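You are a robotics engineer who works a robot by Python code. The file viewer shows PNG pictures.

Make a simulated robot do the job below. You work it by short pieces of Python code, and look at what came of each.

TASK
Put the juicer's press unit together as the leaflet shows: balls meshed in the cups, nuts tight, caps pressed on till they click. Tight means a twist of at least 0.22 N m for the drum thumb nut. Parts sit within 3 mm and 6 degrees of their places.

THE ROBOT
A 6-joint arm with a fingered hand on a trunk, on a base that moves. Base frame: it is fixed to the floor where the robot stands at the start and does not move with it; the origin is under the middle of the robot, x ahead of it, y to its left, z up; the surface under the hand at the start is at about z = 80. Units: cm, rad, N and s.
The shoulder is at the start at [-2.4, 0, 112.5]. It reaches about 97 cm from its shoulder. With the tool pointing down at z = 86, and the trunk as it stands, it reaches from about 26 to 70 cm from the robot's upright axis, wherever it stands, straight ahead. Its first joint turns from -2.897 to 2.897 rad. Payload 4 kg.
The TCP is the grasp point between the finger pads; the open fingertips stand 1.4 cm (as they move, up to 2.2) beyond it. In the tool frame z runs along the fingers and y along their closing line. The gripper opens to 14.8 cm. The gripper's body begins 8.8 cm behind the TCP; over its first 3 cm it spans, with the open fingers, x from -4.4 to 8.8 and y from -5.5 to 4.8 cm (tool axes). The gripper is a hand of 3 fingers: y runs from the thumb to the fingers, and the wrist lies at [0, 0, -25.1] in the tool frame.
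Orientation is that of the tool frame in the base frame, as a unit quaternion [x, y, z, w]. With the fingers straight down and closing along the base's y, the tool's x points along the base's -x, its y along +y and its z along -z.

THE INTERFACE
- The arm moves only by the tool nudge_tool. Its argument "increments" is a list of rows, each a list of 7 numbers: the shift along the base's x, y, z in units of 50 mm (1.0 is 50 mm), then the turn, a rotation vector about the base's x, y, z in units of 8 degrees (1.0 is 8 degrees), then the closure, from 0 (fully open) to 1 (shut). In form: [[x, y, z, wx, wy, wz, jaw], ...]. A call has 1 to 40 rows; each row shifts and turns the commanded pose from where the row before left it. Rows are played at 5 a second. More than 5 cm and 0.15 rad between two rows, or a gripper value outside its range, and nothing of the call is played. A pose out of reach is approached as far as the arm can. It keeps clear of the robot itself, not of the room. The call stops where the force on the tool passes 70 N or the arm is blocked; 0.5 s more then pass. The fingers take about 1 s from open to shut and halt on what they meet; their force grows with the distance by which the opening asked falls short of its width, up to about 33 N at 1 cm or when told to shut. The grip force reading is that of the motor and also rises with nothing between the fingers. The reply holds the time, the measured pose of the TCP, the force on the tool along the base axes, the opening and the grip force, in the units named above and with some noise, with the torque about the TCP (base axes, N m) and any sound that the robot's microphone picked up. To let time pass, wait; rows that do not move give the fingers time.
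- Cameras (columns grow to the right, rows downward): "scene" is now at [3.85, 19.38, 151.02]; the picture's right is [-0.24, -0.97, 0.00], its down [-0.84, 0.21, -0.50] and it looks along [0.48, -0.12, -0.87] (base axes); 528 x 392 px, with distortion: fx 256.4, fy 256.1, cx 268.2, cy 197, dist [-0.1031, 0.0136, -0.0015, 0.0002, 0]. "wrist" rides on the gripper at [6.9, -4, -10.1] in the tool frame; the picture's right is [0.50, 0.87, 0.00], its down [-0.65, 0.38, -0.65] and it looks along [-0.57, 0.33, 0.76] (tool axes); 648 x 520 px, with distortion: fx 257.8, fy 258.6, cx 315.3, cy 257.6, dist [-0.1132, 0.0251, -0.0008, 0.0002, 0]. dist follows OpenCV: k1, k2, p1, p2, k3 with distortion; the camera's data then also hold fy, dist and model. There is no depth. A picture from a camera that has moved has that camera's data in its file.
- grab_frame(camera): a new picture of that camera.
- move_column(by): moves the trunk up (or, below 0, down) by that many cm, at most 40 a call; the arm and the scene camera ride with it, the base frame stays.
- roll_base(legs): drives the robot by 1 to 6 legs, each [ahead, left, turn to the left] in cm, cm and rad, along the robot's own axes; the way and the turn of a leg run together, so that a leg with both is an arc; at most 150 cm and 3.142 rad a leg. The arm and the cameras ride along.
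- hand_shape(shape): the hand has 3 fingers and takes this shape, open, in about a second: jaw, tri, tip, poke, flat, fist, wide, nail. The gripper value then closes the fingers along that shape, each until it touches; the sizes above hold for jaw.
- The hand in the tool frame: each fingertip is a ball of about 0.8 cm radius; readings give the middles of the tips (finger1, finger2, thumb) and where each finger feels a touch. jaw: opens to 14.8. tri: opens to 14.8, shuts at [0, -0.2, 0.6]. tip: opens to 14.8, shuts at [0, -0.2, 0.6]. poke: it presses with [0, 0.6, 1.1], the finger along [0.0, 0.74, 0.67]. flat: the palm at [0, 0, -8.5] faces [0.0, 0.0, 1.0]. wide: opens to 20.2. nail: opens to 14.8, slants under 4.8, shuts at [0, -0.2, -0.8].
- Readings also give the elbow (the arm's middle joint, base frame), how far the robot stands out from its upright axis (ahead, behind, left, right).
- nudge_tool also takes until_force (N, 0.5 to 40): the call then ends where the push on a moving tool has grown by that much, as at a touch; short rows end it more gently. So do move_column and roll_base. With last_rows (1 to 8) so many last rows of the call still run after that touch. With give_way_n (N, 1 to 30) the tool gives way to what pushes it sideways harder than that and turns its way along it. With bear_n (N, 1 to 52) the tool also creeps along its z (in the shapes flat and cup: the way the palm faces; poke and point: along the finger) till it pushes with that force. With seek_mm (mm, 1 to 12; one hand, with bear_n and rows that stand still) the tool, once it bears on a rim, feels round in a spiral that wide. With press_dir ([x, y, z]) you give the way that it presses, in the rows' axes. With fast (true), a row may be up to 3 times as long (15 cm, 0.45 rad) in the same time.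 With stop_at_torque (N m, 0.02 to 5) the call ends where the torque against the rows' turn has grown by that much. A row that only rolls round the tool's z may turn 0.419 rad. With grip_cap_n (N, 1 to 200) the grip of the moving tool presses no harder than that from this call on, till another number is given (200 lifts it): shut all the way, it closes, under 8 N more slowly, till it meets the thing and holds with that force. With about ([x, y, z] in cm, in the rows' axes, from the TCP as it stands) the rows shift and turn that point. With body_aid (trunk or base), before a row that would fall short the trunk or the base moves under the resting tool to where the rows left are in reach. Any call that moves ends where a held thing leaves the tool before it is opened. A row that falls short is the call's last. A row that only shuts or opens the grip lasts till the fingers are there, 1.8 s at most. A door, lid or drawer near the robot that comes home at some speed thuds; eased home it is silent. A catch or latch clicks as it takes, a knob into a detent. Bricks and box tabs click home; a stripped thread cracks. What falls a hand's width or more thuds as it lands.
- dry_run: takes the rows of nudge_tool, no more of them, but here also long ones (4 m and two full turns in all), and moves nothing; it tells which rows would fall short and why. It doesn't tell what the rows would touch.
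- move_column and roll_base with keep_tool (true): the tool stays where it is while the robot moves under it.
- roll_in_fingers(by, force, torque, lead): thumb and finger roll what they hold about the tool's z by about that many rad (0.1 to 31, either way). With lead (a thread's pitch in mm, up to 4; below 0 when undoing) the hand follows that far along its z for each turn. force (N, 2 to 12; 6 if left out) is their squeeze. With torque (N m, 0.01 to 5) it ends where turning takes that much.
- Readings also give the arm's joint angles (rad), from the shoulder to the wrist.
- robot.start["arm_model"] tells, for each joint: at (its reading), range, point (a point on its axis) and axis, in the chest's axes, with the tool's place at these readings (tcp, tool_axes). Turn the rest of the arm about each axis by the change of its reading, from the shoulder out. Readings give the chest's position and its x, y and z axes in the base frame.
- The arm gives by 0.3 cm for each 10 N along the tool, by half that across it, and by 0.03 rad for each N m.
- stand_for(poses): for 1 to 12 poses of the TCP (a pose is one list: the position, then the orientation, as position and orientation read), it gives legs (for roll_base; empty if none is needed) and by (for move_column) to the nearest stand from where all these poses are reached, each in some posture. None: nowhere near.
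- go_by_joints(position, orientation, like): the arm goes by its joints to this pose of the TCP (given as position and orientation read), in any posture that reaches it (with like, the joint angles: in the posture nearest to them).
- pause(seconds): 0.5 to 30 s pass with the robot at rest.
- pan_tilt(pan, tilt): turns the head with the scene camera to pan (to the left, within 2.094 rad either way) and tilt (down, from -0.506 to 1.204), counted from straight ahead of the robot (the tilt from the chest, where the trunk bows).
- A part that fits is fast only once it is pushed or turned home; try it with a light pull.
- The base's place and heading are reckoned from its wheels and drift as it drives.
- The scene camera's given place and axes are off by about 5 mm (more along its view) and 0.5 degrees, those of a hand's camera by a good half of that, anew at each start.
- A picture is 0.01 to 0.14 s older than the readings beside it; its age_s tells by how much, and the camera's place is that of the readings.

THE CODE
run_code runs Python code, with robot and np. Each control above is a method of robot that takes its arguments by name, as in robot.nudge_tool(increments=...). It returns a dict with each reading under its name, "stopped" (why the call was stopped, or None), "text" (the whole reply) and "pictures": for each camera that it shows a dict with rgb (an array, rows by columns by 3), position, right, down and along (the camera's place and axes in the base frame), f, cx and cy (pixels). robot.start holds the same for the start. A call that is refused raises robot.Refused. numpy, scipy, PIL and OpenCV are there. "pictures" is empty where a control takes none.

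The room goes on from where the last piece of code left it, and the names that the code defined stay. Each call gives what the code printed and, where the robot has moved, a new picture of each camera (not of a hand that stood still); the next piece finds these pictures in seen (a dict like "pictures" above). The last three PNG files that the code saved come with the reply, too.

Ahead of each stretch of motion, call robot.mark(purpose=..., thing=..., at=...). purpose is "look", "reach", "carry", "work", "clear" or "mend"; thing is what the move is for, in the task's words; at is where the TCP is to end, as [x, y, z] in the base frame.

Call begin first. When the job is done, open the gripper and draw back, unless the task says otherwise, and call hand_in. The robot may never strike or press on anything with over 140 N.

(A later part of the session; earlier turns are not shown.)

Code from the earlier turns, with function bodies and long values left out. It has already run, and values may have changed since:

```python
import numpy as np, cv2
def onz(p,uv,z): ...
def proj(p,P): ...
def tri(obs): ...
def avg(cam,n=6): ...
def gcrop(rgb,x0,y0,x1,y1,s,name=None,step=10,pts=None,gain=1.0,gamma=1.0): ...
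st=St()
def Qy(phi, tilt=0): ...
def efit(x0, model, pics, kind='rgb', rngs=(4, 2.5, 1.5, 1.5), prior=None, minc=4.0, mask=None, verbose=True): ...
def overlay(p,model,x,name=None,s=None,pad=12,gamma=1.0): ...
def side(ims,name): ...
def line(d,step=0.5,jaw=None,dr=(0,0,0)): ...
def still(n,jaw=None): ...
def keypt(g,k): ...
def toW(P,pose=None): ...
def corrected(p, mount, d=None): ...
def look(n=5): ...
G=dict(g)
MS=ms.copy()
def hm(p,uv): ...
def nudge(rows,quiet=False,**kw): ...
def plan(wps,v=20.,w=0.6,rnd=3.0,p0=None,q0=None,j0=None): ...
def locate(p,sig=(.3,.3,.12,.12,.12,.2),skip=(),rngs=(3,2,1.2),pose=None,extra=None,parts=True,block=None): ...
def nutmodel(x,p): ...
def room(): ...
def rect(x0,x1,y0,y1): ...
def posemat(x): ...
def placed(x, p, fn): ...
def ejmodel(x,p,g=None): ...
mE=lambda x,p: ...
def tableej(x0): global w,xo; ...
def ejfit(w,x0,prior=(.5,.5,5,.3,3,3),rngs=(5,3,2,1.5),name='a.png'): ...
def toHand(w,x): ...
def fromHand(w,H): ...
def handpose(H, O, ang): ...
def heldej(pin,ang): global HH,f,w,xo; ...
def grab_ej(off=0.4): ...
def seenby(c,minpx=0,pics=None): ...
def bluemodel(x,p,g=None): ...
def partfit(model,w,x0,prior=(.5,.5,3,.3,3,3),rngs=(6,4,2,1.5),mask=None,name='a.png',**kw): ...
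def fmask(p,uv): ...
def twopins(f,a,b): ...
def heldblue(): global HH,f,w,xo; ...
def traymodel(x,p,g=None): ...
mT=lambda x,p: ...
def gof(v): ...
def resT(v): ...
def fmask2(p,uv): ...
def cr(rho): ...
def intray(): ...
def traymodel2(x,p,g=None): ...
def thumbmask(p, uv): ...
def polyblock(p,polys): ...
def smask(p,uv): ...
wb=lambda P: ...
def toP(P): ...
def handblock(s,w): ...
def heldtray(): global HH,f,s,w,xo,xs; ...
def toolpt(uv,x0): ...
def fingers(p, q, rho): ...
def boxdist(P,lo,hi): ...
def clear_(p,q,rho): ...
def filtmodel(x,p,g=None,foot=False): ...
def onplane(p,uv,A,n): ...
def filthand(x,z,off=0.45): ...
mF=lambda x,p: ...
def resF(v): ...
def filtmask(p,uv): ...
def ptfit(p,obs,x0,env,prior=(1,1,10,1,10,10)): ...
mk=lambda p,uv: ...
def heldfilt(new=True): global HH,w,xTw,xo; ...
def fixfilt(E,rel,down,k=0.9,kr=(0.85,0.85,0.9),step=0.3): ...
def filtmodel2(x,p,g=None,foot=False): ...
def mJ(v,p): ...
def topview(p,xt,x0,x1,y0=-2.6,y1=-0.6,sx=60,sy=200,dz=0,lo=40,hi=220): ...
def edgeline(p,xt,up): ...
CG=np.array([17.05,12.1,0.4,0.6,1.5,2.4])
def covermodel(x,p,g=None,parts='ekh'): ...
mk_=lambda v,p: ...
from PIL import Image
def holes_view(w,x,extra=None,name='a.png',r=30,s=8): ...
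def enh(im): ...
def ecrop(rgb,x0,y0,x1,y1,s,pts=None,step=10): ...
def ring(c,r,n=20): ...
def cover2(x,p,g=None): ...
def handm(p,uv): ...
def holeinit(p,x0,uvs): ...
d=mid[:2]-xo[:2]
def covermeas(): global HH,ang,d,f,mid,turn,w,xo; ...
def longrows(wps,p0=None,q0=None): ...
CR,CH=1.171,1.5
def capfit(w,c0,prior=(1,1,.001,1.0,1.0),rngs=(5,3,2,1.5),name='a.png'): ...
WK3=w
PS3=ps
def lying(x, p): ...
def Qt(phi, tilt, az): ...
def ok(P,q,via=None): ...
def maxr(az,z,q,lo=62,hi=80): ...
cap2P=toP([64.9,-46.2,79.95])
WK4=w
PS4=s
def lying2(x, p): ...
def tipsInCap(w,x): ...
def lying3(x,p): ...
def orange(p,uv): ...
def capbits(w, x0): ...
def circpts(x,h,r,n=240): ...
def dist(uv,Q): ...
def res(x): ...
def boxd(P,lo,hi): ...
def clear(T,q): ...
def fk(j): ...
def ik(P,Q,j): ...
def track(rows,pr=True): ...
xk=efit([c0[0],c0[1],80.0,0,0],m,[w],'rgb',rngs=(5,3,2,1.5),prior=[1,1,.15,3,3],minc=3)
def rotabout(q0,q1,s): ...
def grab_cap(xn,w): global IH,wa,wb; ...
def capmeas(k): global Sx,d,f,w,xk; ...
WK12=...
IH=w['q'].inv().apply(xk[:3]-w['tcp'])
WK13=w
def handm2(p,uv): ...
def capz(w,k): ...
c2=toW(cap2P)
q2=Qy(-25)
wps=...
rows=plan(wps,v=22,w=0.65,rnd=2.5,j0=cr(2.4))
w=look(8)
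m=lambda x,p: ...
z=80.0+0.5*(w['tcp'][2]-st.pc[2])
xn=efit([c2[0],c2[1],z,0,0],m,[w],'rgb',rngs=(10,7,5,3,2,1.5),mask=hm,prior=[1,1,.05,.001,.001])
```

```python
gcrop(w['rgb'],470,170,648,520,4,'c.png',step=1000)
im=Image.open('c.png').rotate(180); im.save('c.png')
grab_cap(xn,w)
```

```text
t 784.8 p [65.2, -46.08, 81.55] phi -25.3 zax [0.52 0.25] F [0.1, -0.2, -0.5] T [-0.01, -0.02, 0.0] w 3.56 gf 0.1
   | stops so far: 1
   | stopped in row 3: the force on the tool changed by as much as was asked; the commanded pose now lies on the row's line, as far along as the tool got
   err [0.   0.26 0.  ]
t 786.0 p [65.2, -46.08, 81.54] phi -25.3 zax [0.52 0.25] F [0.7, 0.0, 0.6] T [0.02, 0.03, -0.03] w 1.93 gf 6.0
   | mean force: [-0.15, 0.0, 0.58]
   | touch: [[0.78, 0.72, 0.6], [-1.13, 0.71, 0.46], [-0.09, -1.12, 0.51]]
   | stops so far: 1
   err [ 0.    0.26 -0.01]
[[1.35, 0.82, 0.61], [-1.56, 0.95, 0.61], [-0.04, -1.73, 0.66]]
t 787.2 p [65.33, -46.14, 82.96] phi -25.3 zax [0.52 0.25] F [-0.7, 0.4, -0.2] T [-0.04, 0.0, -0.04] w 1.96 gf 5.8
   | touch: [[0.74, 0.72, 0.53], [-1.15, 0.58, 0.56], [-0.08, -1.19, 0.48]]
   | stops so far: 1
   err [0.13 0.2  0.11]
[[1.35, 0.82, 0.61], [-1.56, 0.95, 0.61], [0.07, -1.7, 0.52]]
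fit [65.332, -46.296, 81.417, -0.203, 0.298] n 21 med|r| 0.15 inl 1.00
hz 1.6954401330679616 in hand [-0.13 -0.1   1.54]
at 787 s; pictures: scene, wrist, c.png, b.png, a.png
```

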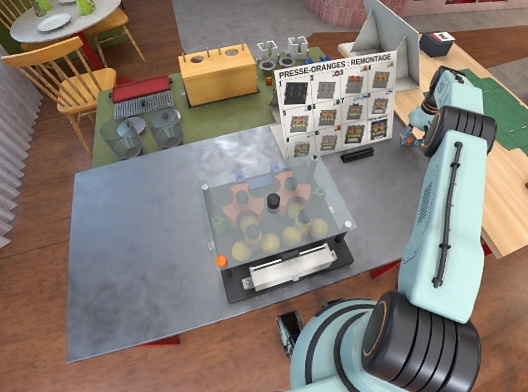

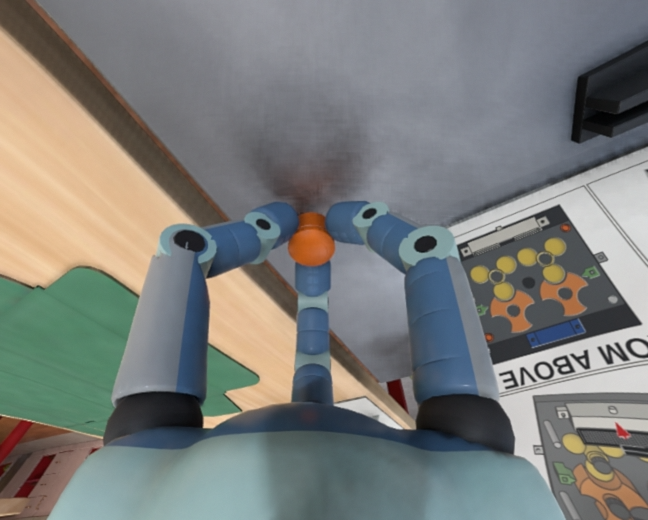

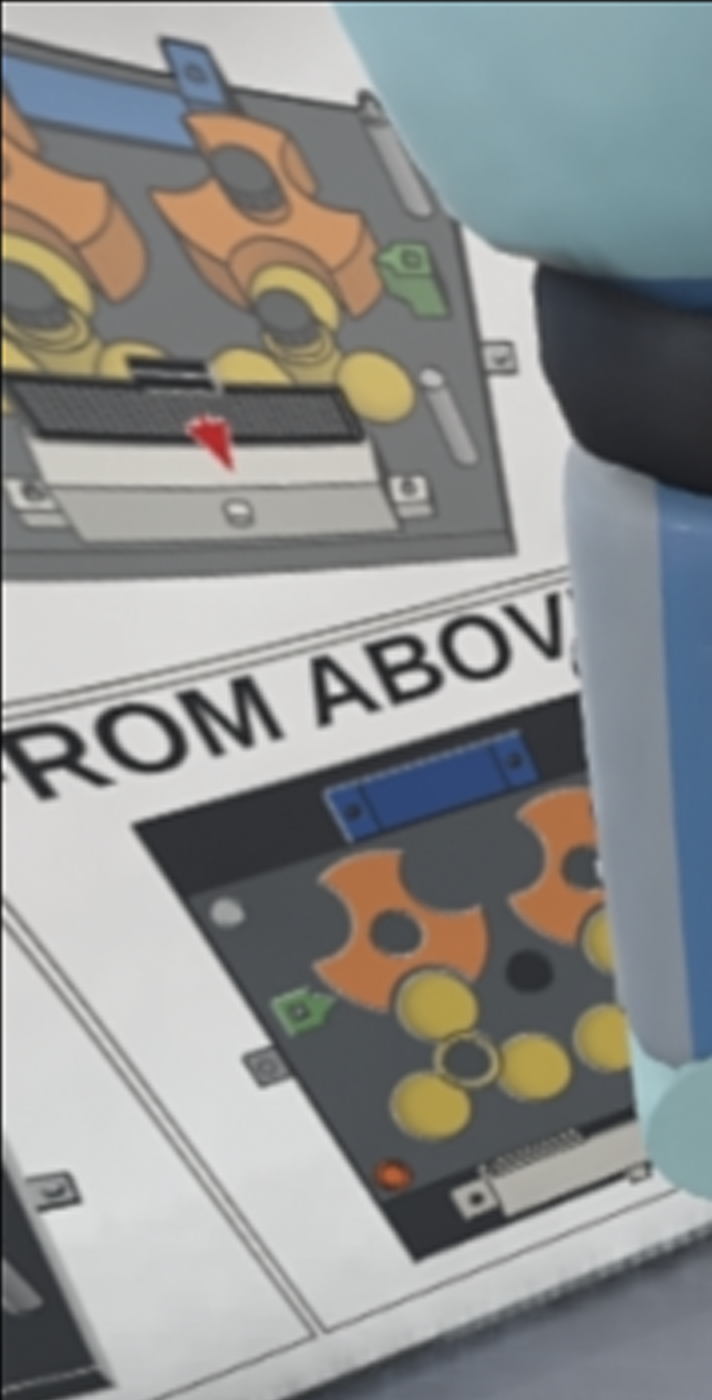

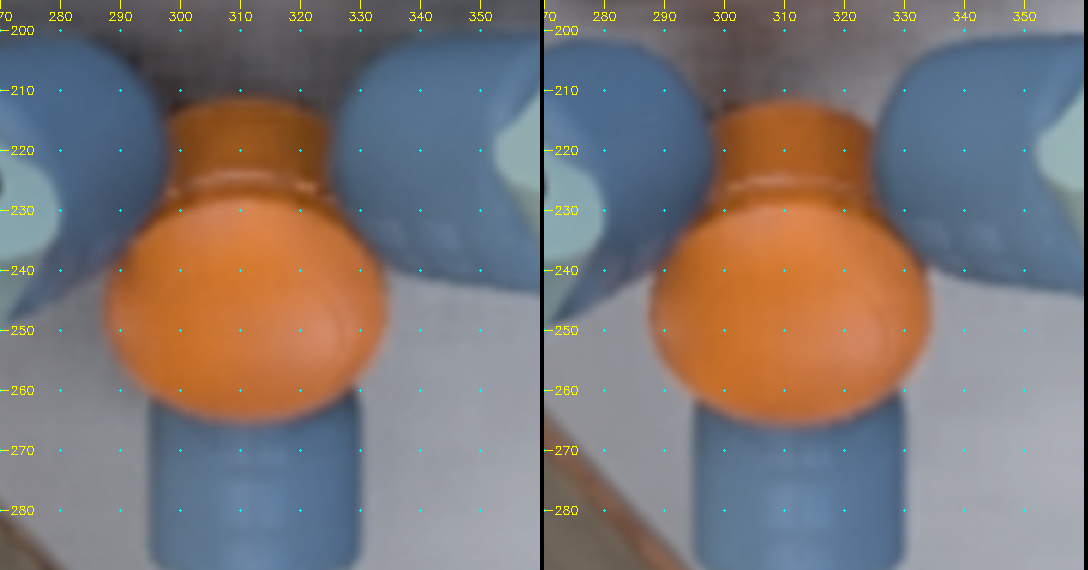

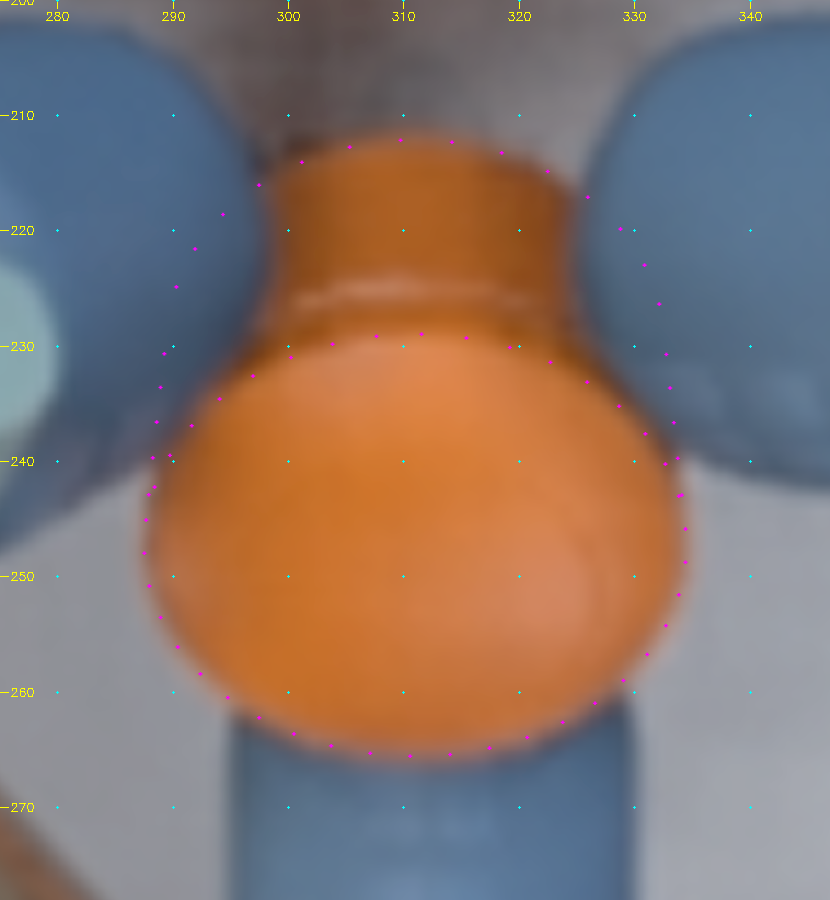

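```python
S1=toW(keypt(G,'pstud_RR')); qF=Qy(-25); tgt=S1[:2]-qF.apply(IH)[:2]; print(S1,tgt)
wps=[([62.5,-41,88],None),([57.5,-14,100],None),([tgt[0],tgt[1]-1,100],None),([tgt[0],tgt[1],99.3],qF)]
rows=plan(wps,v=16,w=0.6,rnd=3.0); tx=robot.dry_run(increments=rows)['text']; print(len(rows),tx[:150])
if tx.startswith('every'):
    robot.mark(purpose='carry',thing='second orange cap',at=[float(tgt[0]),float(tgt[1]),96.8])
    nudge(rows); capmeas('RR'); WK23=w
```

```text
[56.92 -4.9  96.  ] [56.93 -4.74]
18 every row is in reach
fingertips at the last pose, as now bent (base frame): [[56.9, -3.1, 98.8], [58.7, -5.5, 98.8], [55.6, -5.6, 98.8]]
t 791.1 p [57.01, -4.73, 99.45] phi -25.3 zax [0.52 0.25] F [0.3, 0.7, -1.0] T [0.02, 0.0, -0.03] w 2.07 gf 3.7
   | touch: [[0.69, 0.57, 0.5], [-1.24, 0.72, 0.64], [-0.21, -1.12, 0.51]]
   | stops so far: 1
   err [0.08 0.01 0.15]
fit [57.125, -4.924, 98.051, 0.172, 0.445] n 22 med|r| 0.16 inl 1.00
rigid [ 0.03  0.07  0.09  0.   -0.11 -0.01] sd [0.02 0.02 0.03 0.08 0.09 0.06] n 148 med 0.23 inl 0.79
[56.95 -4.83 96.1 ] d [-0.18  0.09 -1.95]
at 791 s; pictures: scene, wrist, b.png, a.png
```

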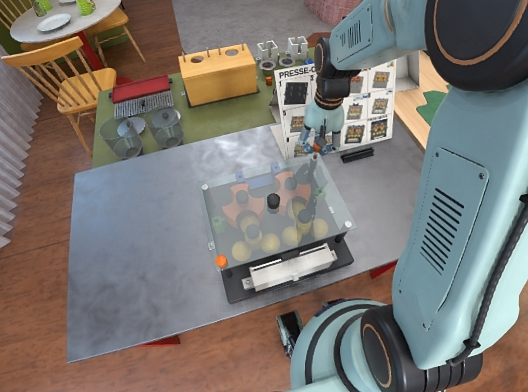

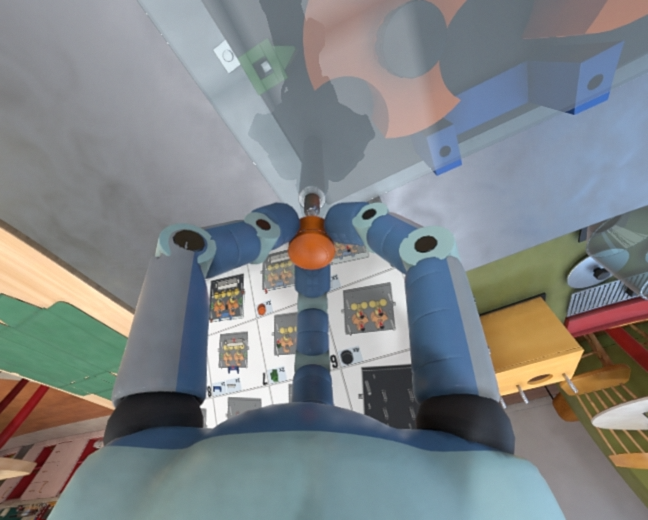

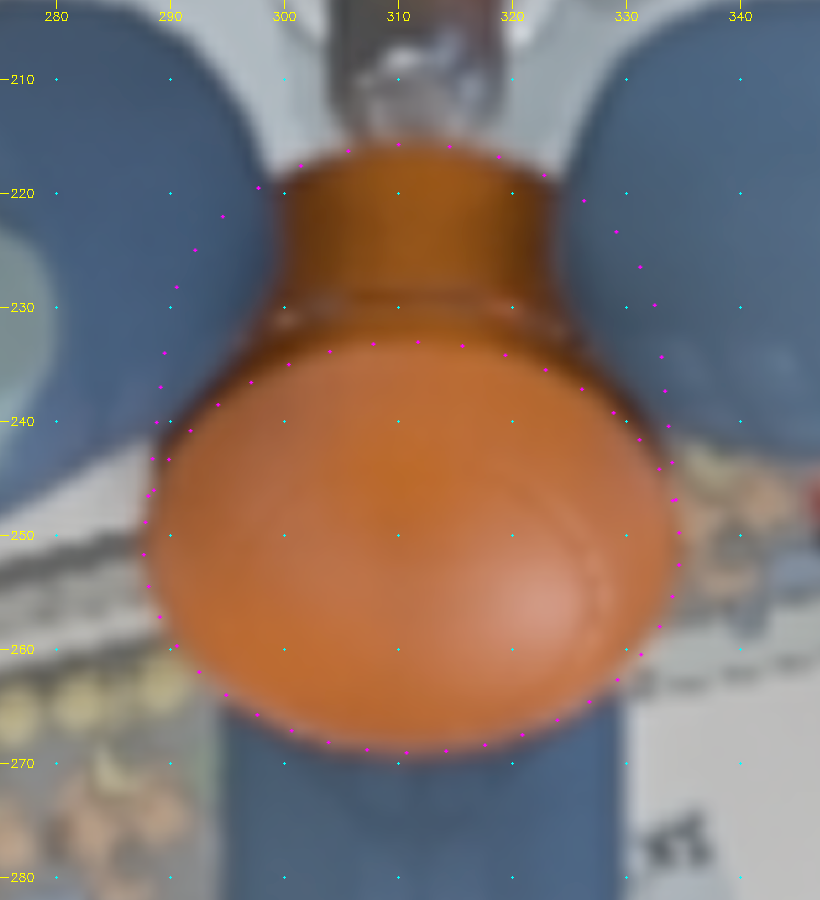

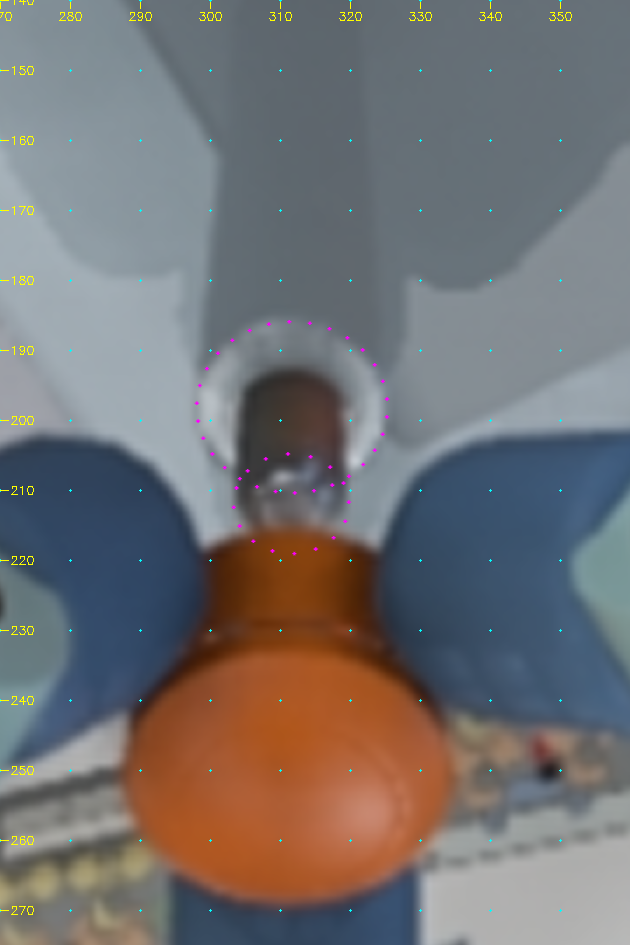

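```python
IH=w['q'].inv().apply(xk[:3]-w['tcp'])
nudge(line([d[0]*0.95,d[1]*0.95,-1.3],0.45))
capmeas('RR'); WK24=w
if np.hypot(*d[:2])<0.3 and st.r['grip_width']>1.5:
    nudge(line([d[0]*0.8,d[1]*0.8,-0.25],0.3)+line([0,0,-1.7],0.22),until_force=4.5)
    capmeas('RR'); WK25=w; print(capz(w,'RR'))
```

```text
t 792.0 p [56.76, -4.53, 98.21] phi -25.3 zax [0.52 0.25] F [0.2, 0.4, -0.4] T [0.0, 0.01, 0.0] w 2.07 gf 4.3
   | touch: [[0.73, 0.64, 0.58], [-1.22, 0.75, 0.6], [-0.18, -1.08, 0.48]]
   | stops so far: 1
   err [-0.    0.12  0.21]
fit [56.83, -4.704, 96.854, 0.515, 0.616] n 22 med|r| 0.17 inl 1.00
rigid [-0.07  0.06  0.09 -0.08 -0.04  0.02] sd [0.02 0.02 0.03 0.09 0.09 0.06] n 132 med 0.29 inl 0.81
[56.85 -4.84 96.09] d [ 0.02 -0.13 -0.76]
t 794.2 p [56.8, -4.85, 96.61] phi -25.3 zax [0.52 0.25] F [-0.9, -0.8, -0.3] T [-0.02, 0.0, 0.0] w 2.01 gf 5.8
   | touch: [[0.68, 0.61, 0.44], [-1.25, 0.59, 0.68], [-0.21, -1.09, 0.5]]
   | stops so far: 1
   | stopped in row 9: the force on the tool changed by as much as was asked; the commanded pose now lies on the row's line, as far along as the tool got
   err [ 0.02 -0.09  0.  ]
fit [56.842, -5.076, 95.229, -0.427, -0.432] n 21 med|r| 0.11 inl 1.00
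rigid [-0.03 -0.2  -0.02 -0.11 -0.05 -0.02] sd [0.02 0.02 0.03 0.09 0.1  0.06] n 108 med 0.27 inl 0.82
[56.89 -5.1  95.99] d [ 0.05 -0.03  0.76]
rigid [-0.03 -0.2  -0.02 -0.11 -0.05 -0.02] sd [0.02 0.02 0.03 0.09 0.1  0.06] n 108 med 0.27 inl 0.82
fit [56.894, -5.105, 95.107] n 6 med|r| 0.06 inl 1.00
[0.  0.  0.8]
at 794 s; pictures: scene, wrist, b.png, a.png
```

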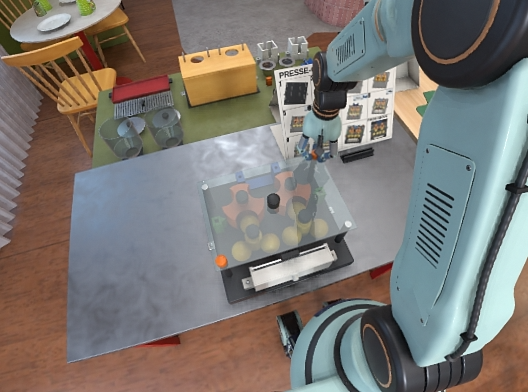

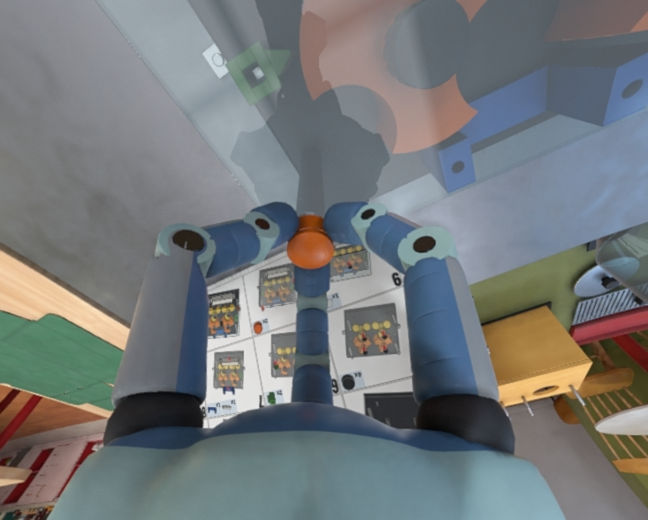

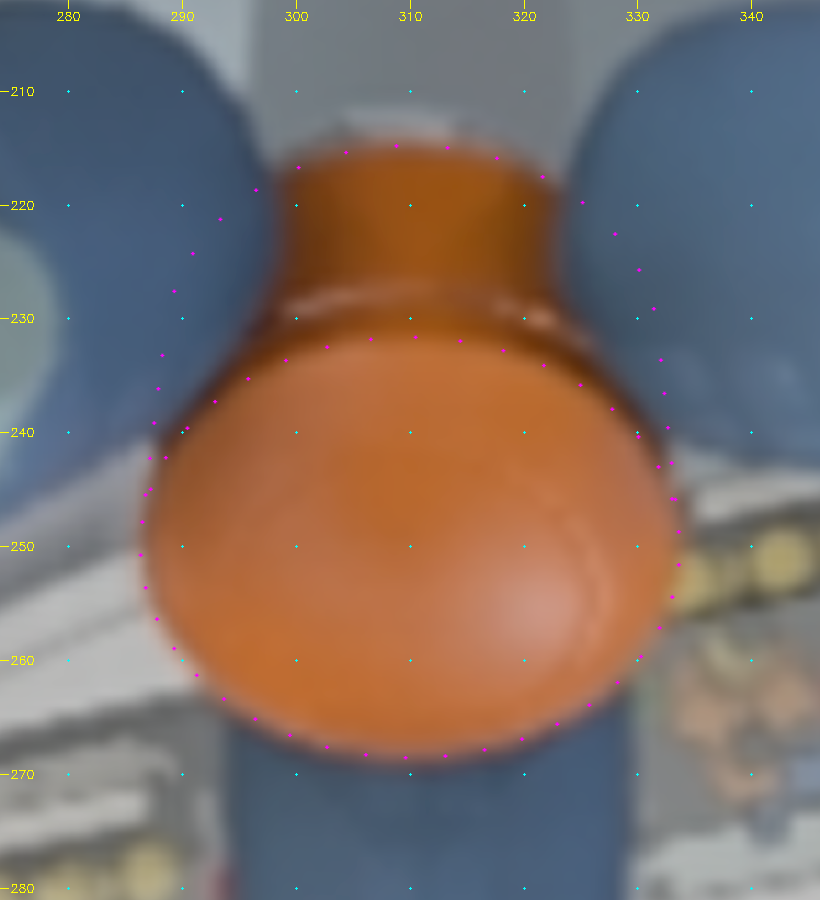

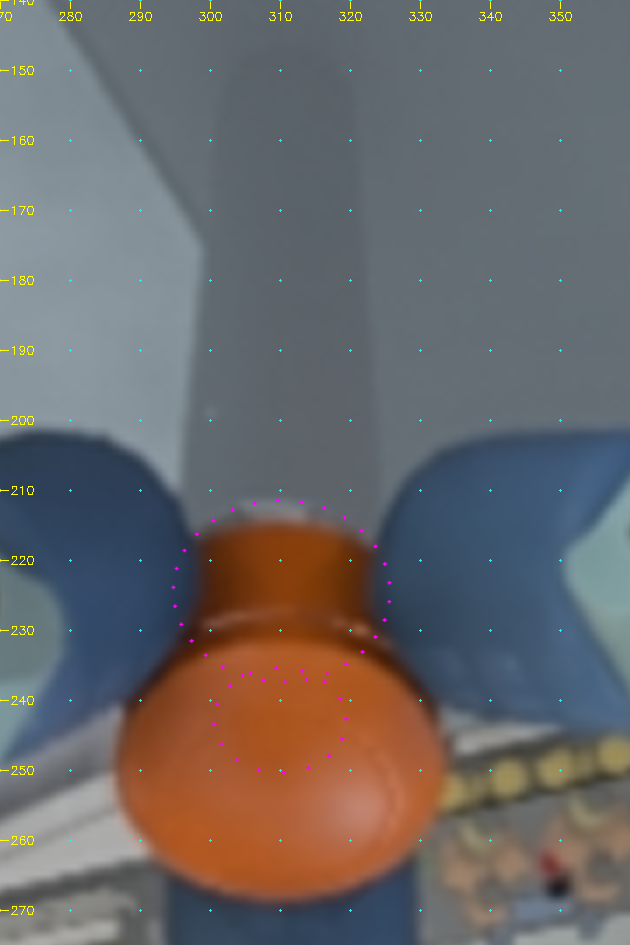

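```python
robot.mark(purpose='work',thing='second orange cap: press till it clicks',at=[56.87,-4.95,98.5])
p0=st.pc.copy()
rows=line([0,0,0.1],0.1,jaw=cr(2.3))+still(1,cr(2.3))+plan([(p0+[0.06,-0.2,2.7],None,cr(2.2))],v=7,p0=p0+[0,0,0.1],j0=cr(2.3))+still(1,1.0)
nudge(rows,grip_cap_n=15)
w=look(6); WK26=w; print(capz(w,'RR')); f=locate(w); Sx=f(keypt(G,'pstud_RR')); tc=w['tcp']+w['q'].apply(w['tips']).mean(0); print(Sx,tc,st.r['fingertips'])
dd=np.clip(Sx[:2]-w['tcp'][:2],-0.2,0.2)
nudge(line([dd[0],dd[1],-0.35],0.35)+line([0,0,-1.3],0.17),until_force=20)
w=look(8); WK27=w; print(capz(w,'RR'))
side([gcrop(WK26['rgb'],270,160,360,275,6,gamma=0.8),gcrop(w['rgb'],270,160,360,275,6,gamma=0.8)],'a.png')
```

```text
t 797.4 p [56.83, -4.83, 99.38] phi -25.3 zax [0.52 0.25] F [0.0, 0.6, -0.5] T [0.01, -0.04, 0.0] w 0.0 gf 14.9
   | stops so far: 1
   err [-0.01  0.13  0.07]
rigid [-0.11 -0.02  0.12 -0.09 -0.08  0.02] sd [0.02 0.02 0.03 0.09 0.09 0.06] n 135 med 0.31 inl 0.84
fit [56.82, -4.919, 95.058] n 18 med|r| 0.09 inl 1.00
[0.   0.01 0.61]
rigid [-0.11 -0.02  0.12 -0.09 -0.08  0.02] sd [0.02 0.02 0.03 0.09 0.09 0.06] n 135 med 0.31 inl 0.84
[56.82 -4.92 96.12] [56.89 -4.75 98.75] [[0.61, 0.42, 0.61], [-0.57, 0.34, 0.7], [0.05, -0.49, 0.58]]
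t 800.1 p [57.06, -4.95, 98.7] phi -25.3 zax [0.87 0.19] F [0.9, -0.4, 4.2] T [-0.02, -0.05, -0.04] w 0.0 gf 15.0
   | heard: snap
   | stops so far: 1
   | stopped in row 10: the force on the tool changed by as much as was asked; the commanded pose now lies on the row's line, as far along as the tool got
   err [0.24 0.1  0.  ]
rigid [ 0.06  0.04  0.1  -0.07 -0.06  0.  ] sd [0.02 0.02 0.03 0.09 0.09 0.06] n 124 med 0.26 inl 0.87
fit [56.975, -4.899, 95.003] n 17 med|r| 0.02 inl 1.00
[-0.   -0.04  0.58]
at 800 s; pictures: scene, wrist, a.png
```

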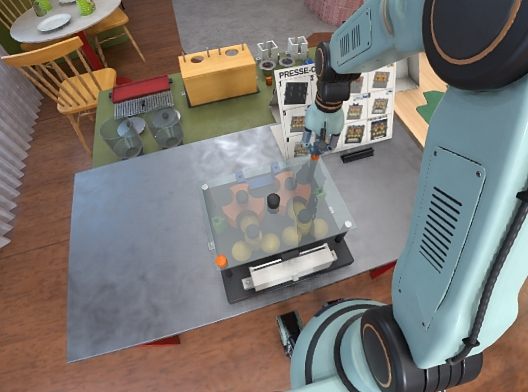

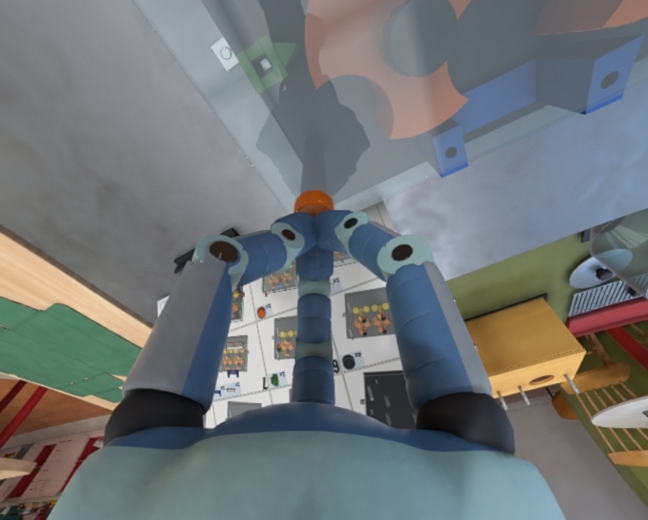

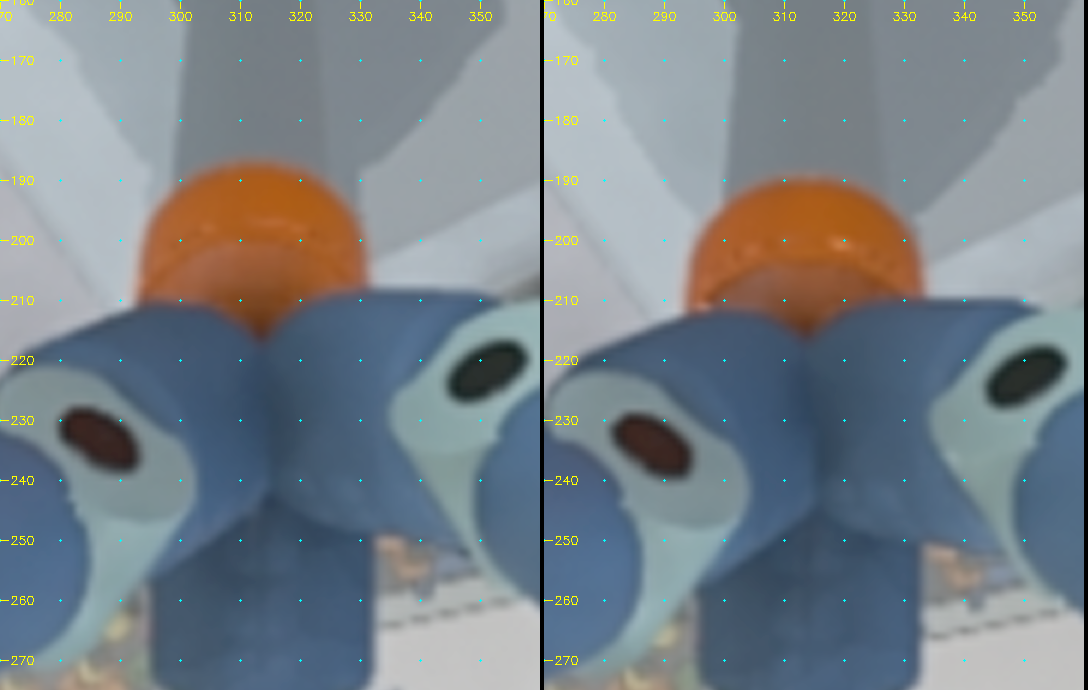

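```python
robot.mark(purpose='clear',thing='second orange cap',at=[44,-27,106])
rows=plan([(st.pc+[0,0,4],None,0.9),([53,-13,105.5],Qy(5),0.55),([44,-27,106],Qy(70),0.0)],v=18,w=0.68,rnd=2.0)
tx=robot.dry_run(increments=rows)['text']; print(len(rows),tx[:120])
if tx.startswith('every'):
    nudge(rows,grip_cap_n=200)
    w=look(10); WEND=w; s=corrected(avg('scene',12),MS); SEND=s
    gcrop(s['rgb'],190,140,370,315,5.5,'a.png',step=1000,gamma=0.9)
    Image.fromarray(w['rgb']).resize((1296,1040),Image.LANCZOS).save('b.png')
```

```text
16 every row is in reach
fingertips at the last pose, as now bent (base frame): [[43.3, -27.1, 105.2], [44.2, -26.3, 105.2]
t 803.7 p [44.04, -26.99, 105.92] phi 69.5 zax [-0.26  0.39] F [0.4, 0.6, 0.0] T [-0.01, -0.01, 0.04] w 14.65 gf 0.2
   | stops so far: 1
   err [ 0.04  0.01 -0.08]
at 804 s; pictures: scene, wrist, a.png, b.png
```

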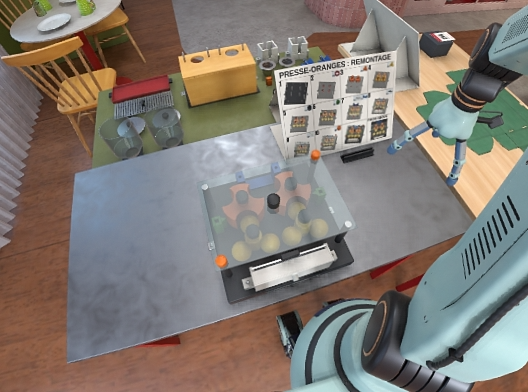

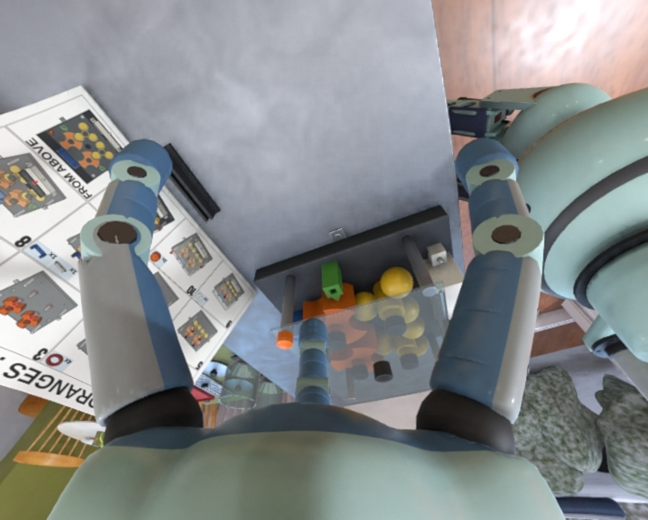

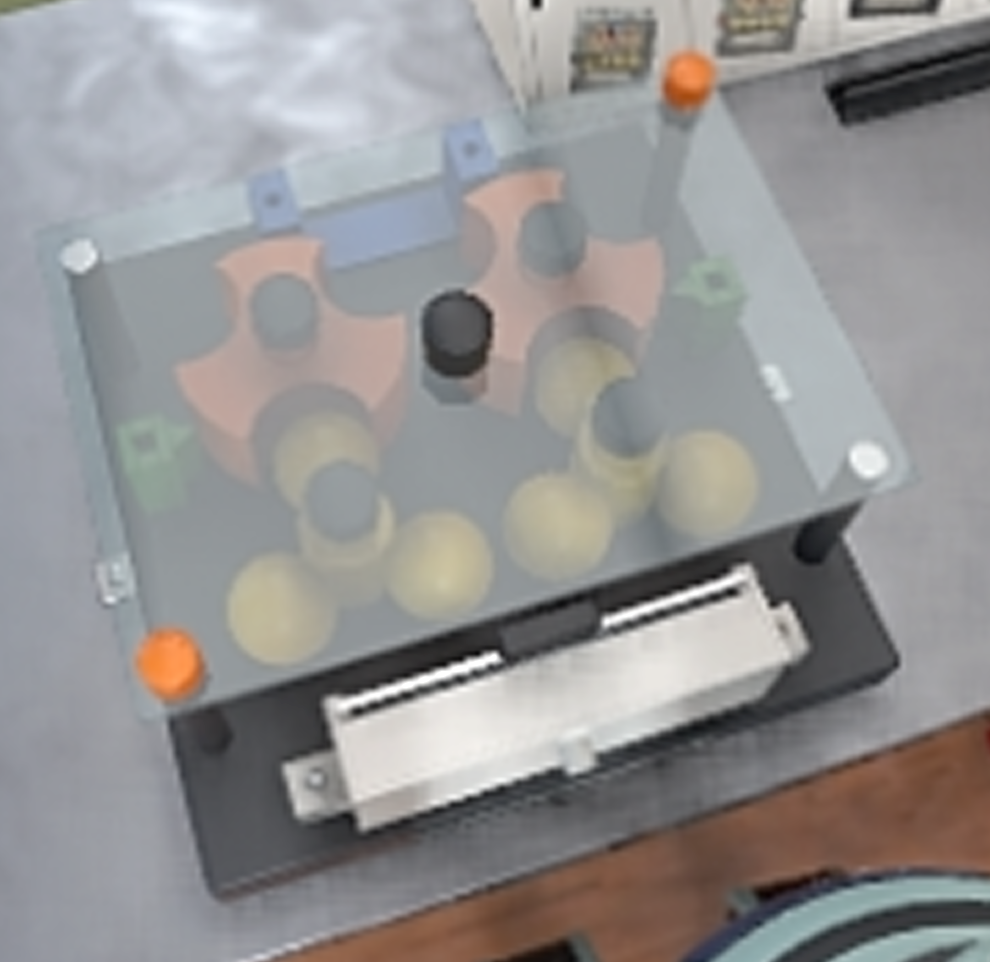

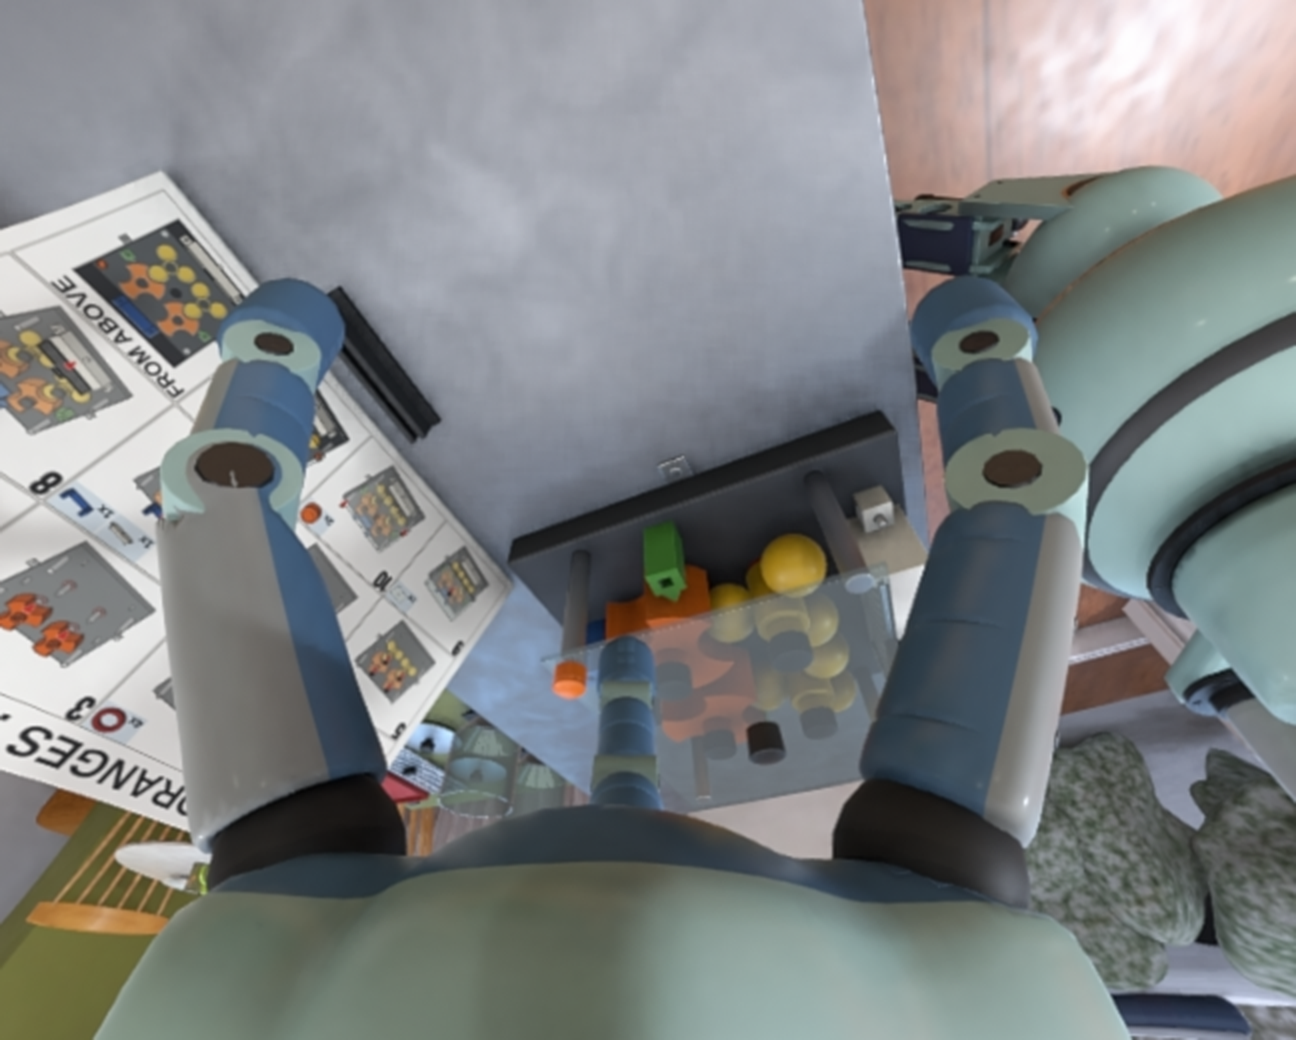

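```python
f=locate(s); mid,ang=twopins(f,'pstud_RR','pstud_FL'); zp=f(keypt(G,'post_RR'))[2]
x=efit([mid[0],mid[1],ang+180-34.13,zp+0.1,0,0],cover2,[s],rngs=(1.5,1.2),prior=(.01,.01,.05,.4,.3,.3),minc=1.5); print('scene: cover bottom - post top',x[3]-zp)
blk=lambda P: np.zeros(len(P),bool)
f=locate(w); mid,ang=twopins(f,'pstud_RR','pstud_FL'); zp=f(keypt(G,'post_RR'))[2]
mk=lambda p,uv: (uv[:,0]>260)&(uv[:,0]<448)&(uv[:,1]<400)&~((uv[:,0]>296)&(uv[:,0]<332)&(uv[:,1]>316))
x=efit([mid[0],mid[1],ang+180-34.13,zp+0.1,0,0],cover2,[w],rngs=(2,1.5,1.2),prior=(.01,.01,.05,.4,.1,.1),minc=1.5,mask=mk); print('wrist: cover bottom - post top',x[3]-zp)
E=np.vstack([ring(f(keypt(G,'post_'+k)),0.88,16) for k in ('RR','FR')])
a=gcrop(w['rgb'],255,265,455,365,6,step=1000,gamma=0.8); b_=gcrop(w['rgb'],255,265,455,365,6,step=1000,gamma=0.8,pts=proj(w,E))
Image.fromarray(np.vstack([a[::-1,::-1],b_[::-1,::-1]])).save('a.png')
gcrop(s['rgb'],268,45,402,165,8,'b.png',step=1000)
print('leaflet corner now',onz(s,np.array([[391.5,139.]]),80.0))
```

```text
rigid [-0.08  0.    0.09 -0.02 -0.04 -0.01] sd [0.03 0.01 0.05 0.1  0.1  0.07] n 785 med 0.25 inl 0.81
fit [44.942, 9.973, 93.96, 95.175, 0.688, -0.592] n 503 med|r| 0.35 inl 0.77
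scene: cover bottom - post top 0.7443879914217035
rigid [-0.09 -0.05  0.02  0.04  0.07 -0.03] sd [0.06 0.05 0.06 0.07 0.09 0.07] n 429 med 0.33 inl 0.73
fit [45.214, 9.215, 93.602, 94.898, -0.022, -0.077] n 281 med|r| 0.26 inl 0.78
wrist: cover bottom - post top 0.5548428205866429
leaflet corner now [[ 69.1  -42.35  80.  ]]
at 804 s; pictures: a.png, b.png
```

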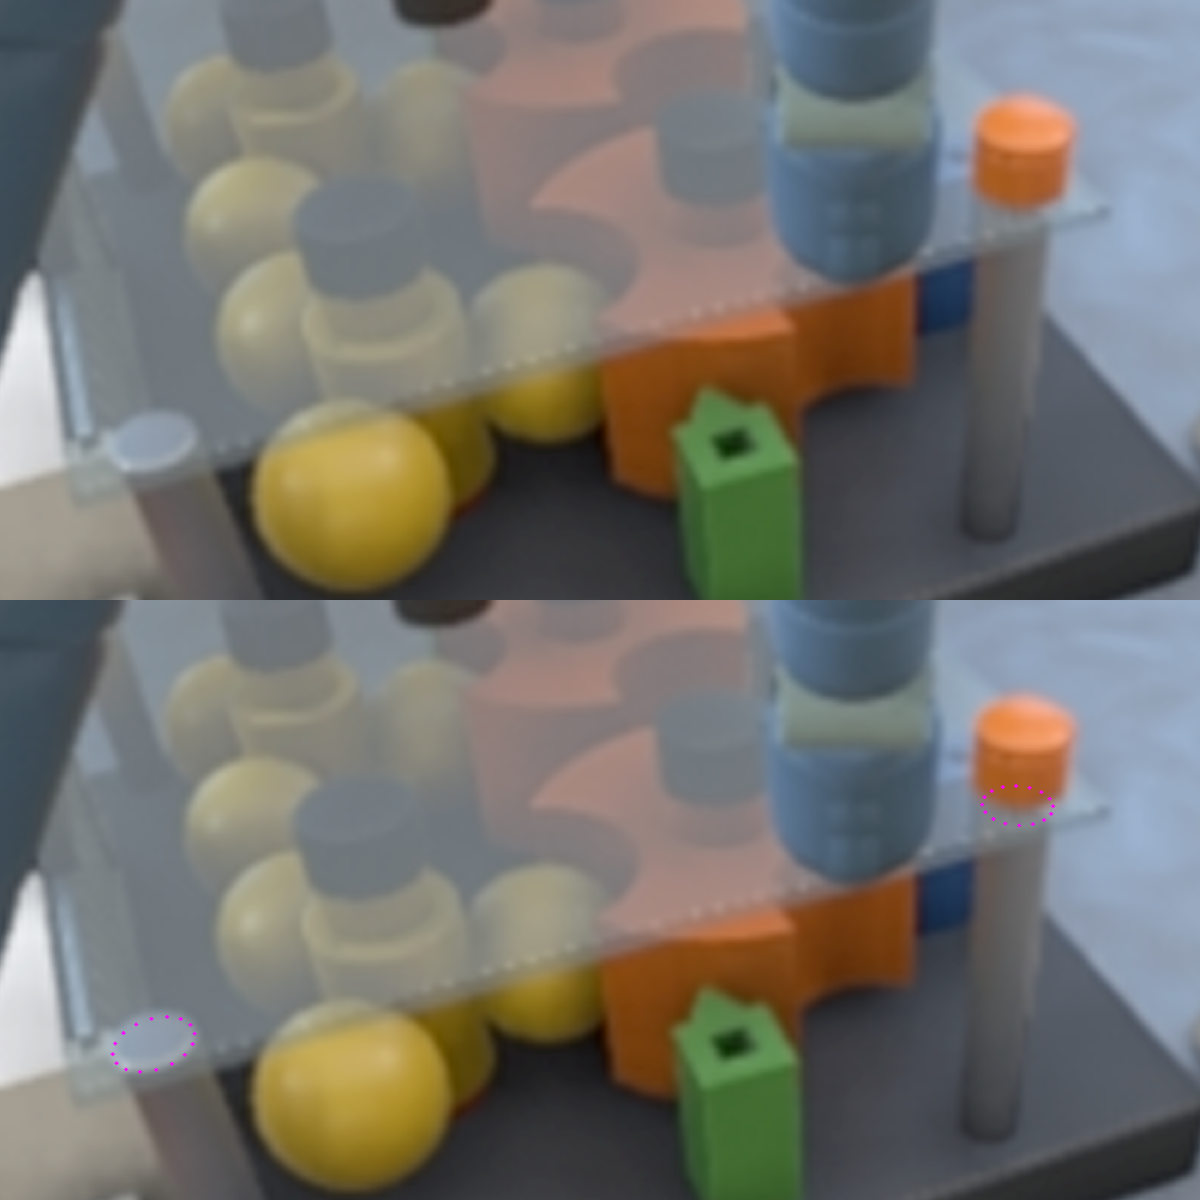

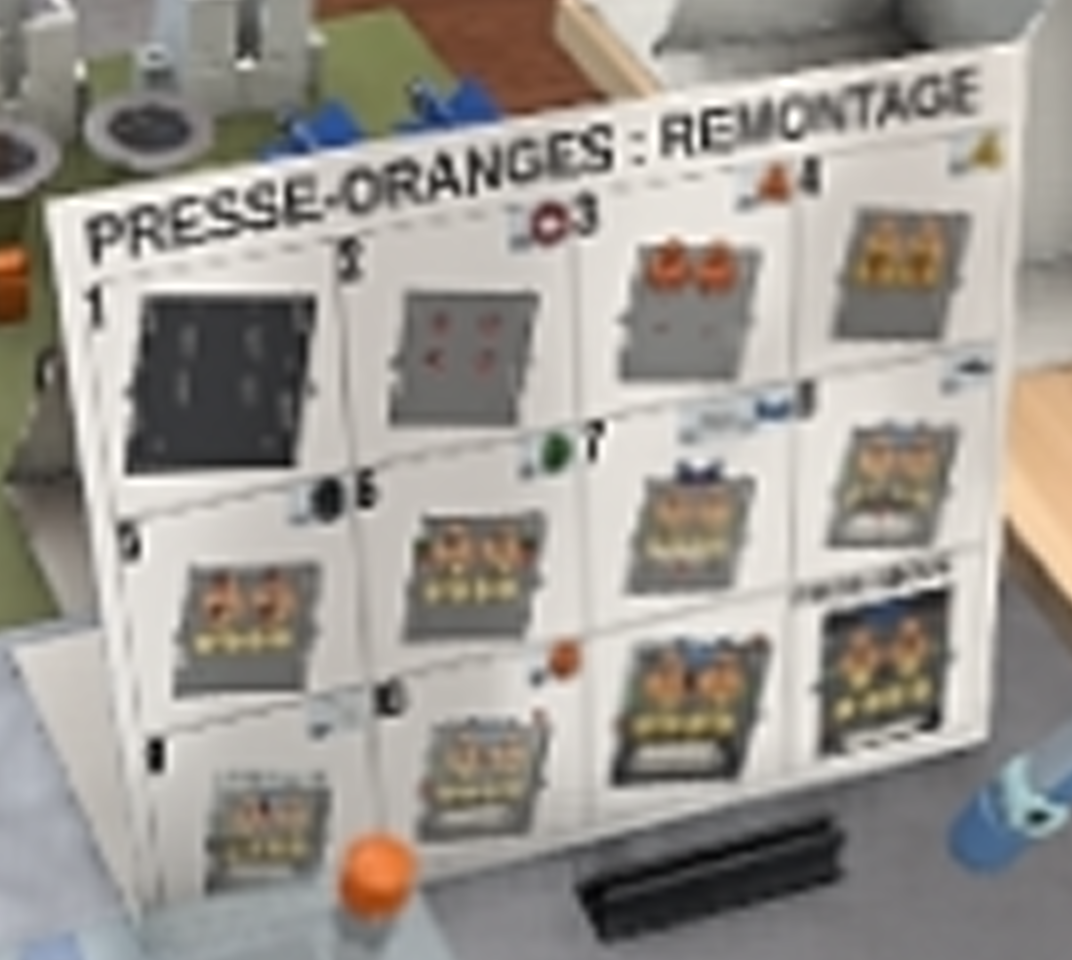

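```python
import io,contextlib
views=[(WK12,handm2),(WK13,handm2),(WK3,handm2),(WK23,handm2),(WEND,mk),(SEND,None)]
info=[]
with contextlib.redirect_stdout(io.StringIO()):
    for p,mk_ in views:
        f=locate(p); mid,ang=twopins(f,'pstud_RR','pstud_FL'); p['_c']=(mid[0],mid[1],ang+180-34.13,(f(keypt(G,'post_RR'))[2]+f(keypt(G,'post_FL'))[2])/2); p['_m']=mk_
def mdl(x,p):
    c=p['_c']; g=[x[1],x[2],x[3],CG[3],CG[4],CG[5]]
    return cover2([c[0]+x[4],c[1]+x[5],c[2],c[3]+x[0],0,0],p,g)
msk=lambda p,uv: (p['_m'](p,uv) if p['_m'] else np.ones(len(uv),bool))
for z0 in (0,0.3):
    x=efit([z0,17.09,11.97,0.4,0,0],mdl,[v[0] for v in views],rngs=(3,2,1.5,1.2),prior=None,minc=1.5,mask=msk)
print('cover bottom over post top, half sizes, thickness, shift:',x)
```

```text
fit [0.171, 17.184, 12.164, 0.459, -0.064, 0.068] n 1433 med|r| 0.30 inl 0.78
fit [0.601, 17.153, 12.17, 0.039, -0.069, 0.092] n 1436 med|r| 0.31 inl 0.77
cover bottom over post top, half sizes, thickness, shift: [ 0.6  17.15 12.17  0.04 -0.07  0.09]
at 804 s; pictures: none, as the robot has not moved
```

Request:
hand_in()

```text
Handed in.
```

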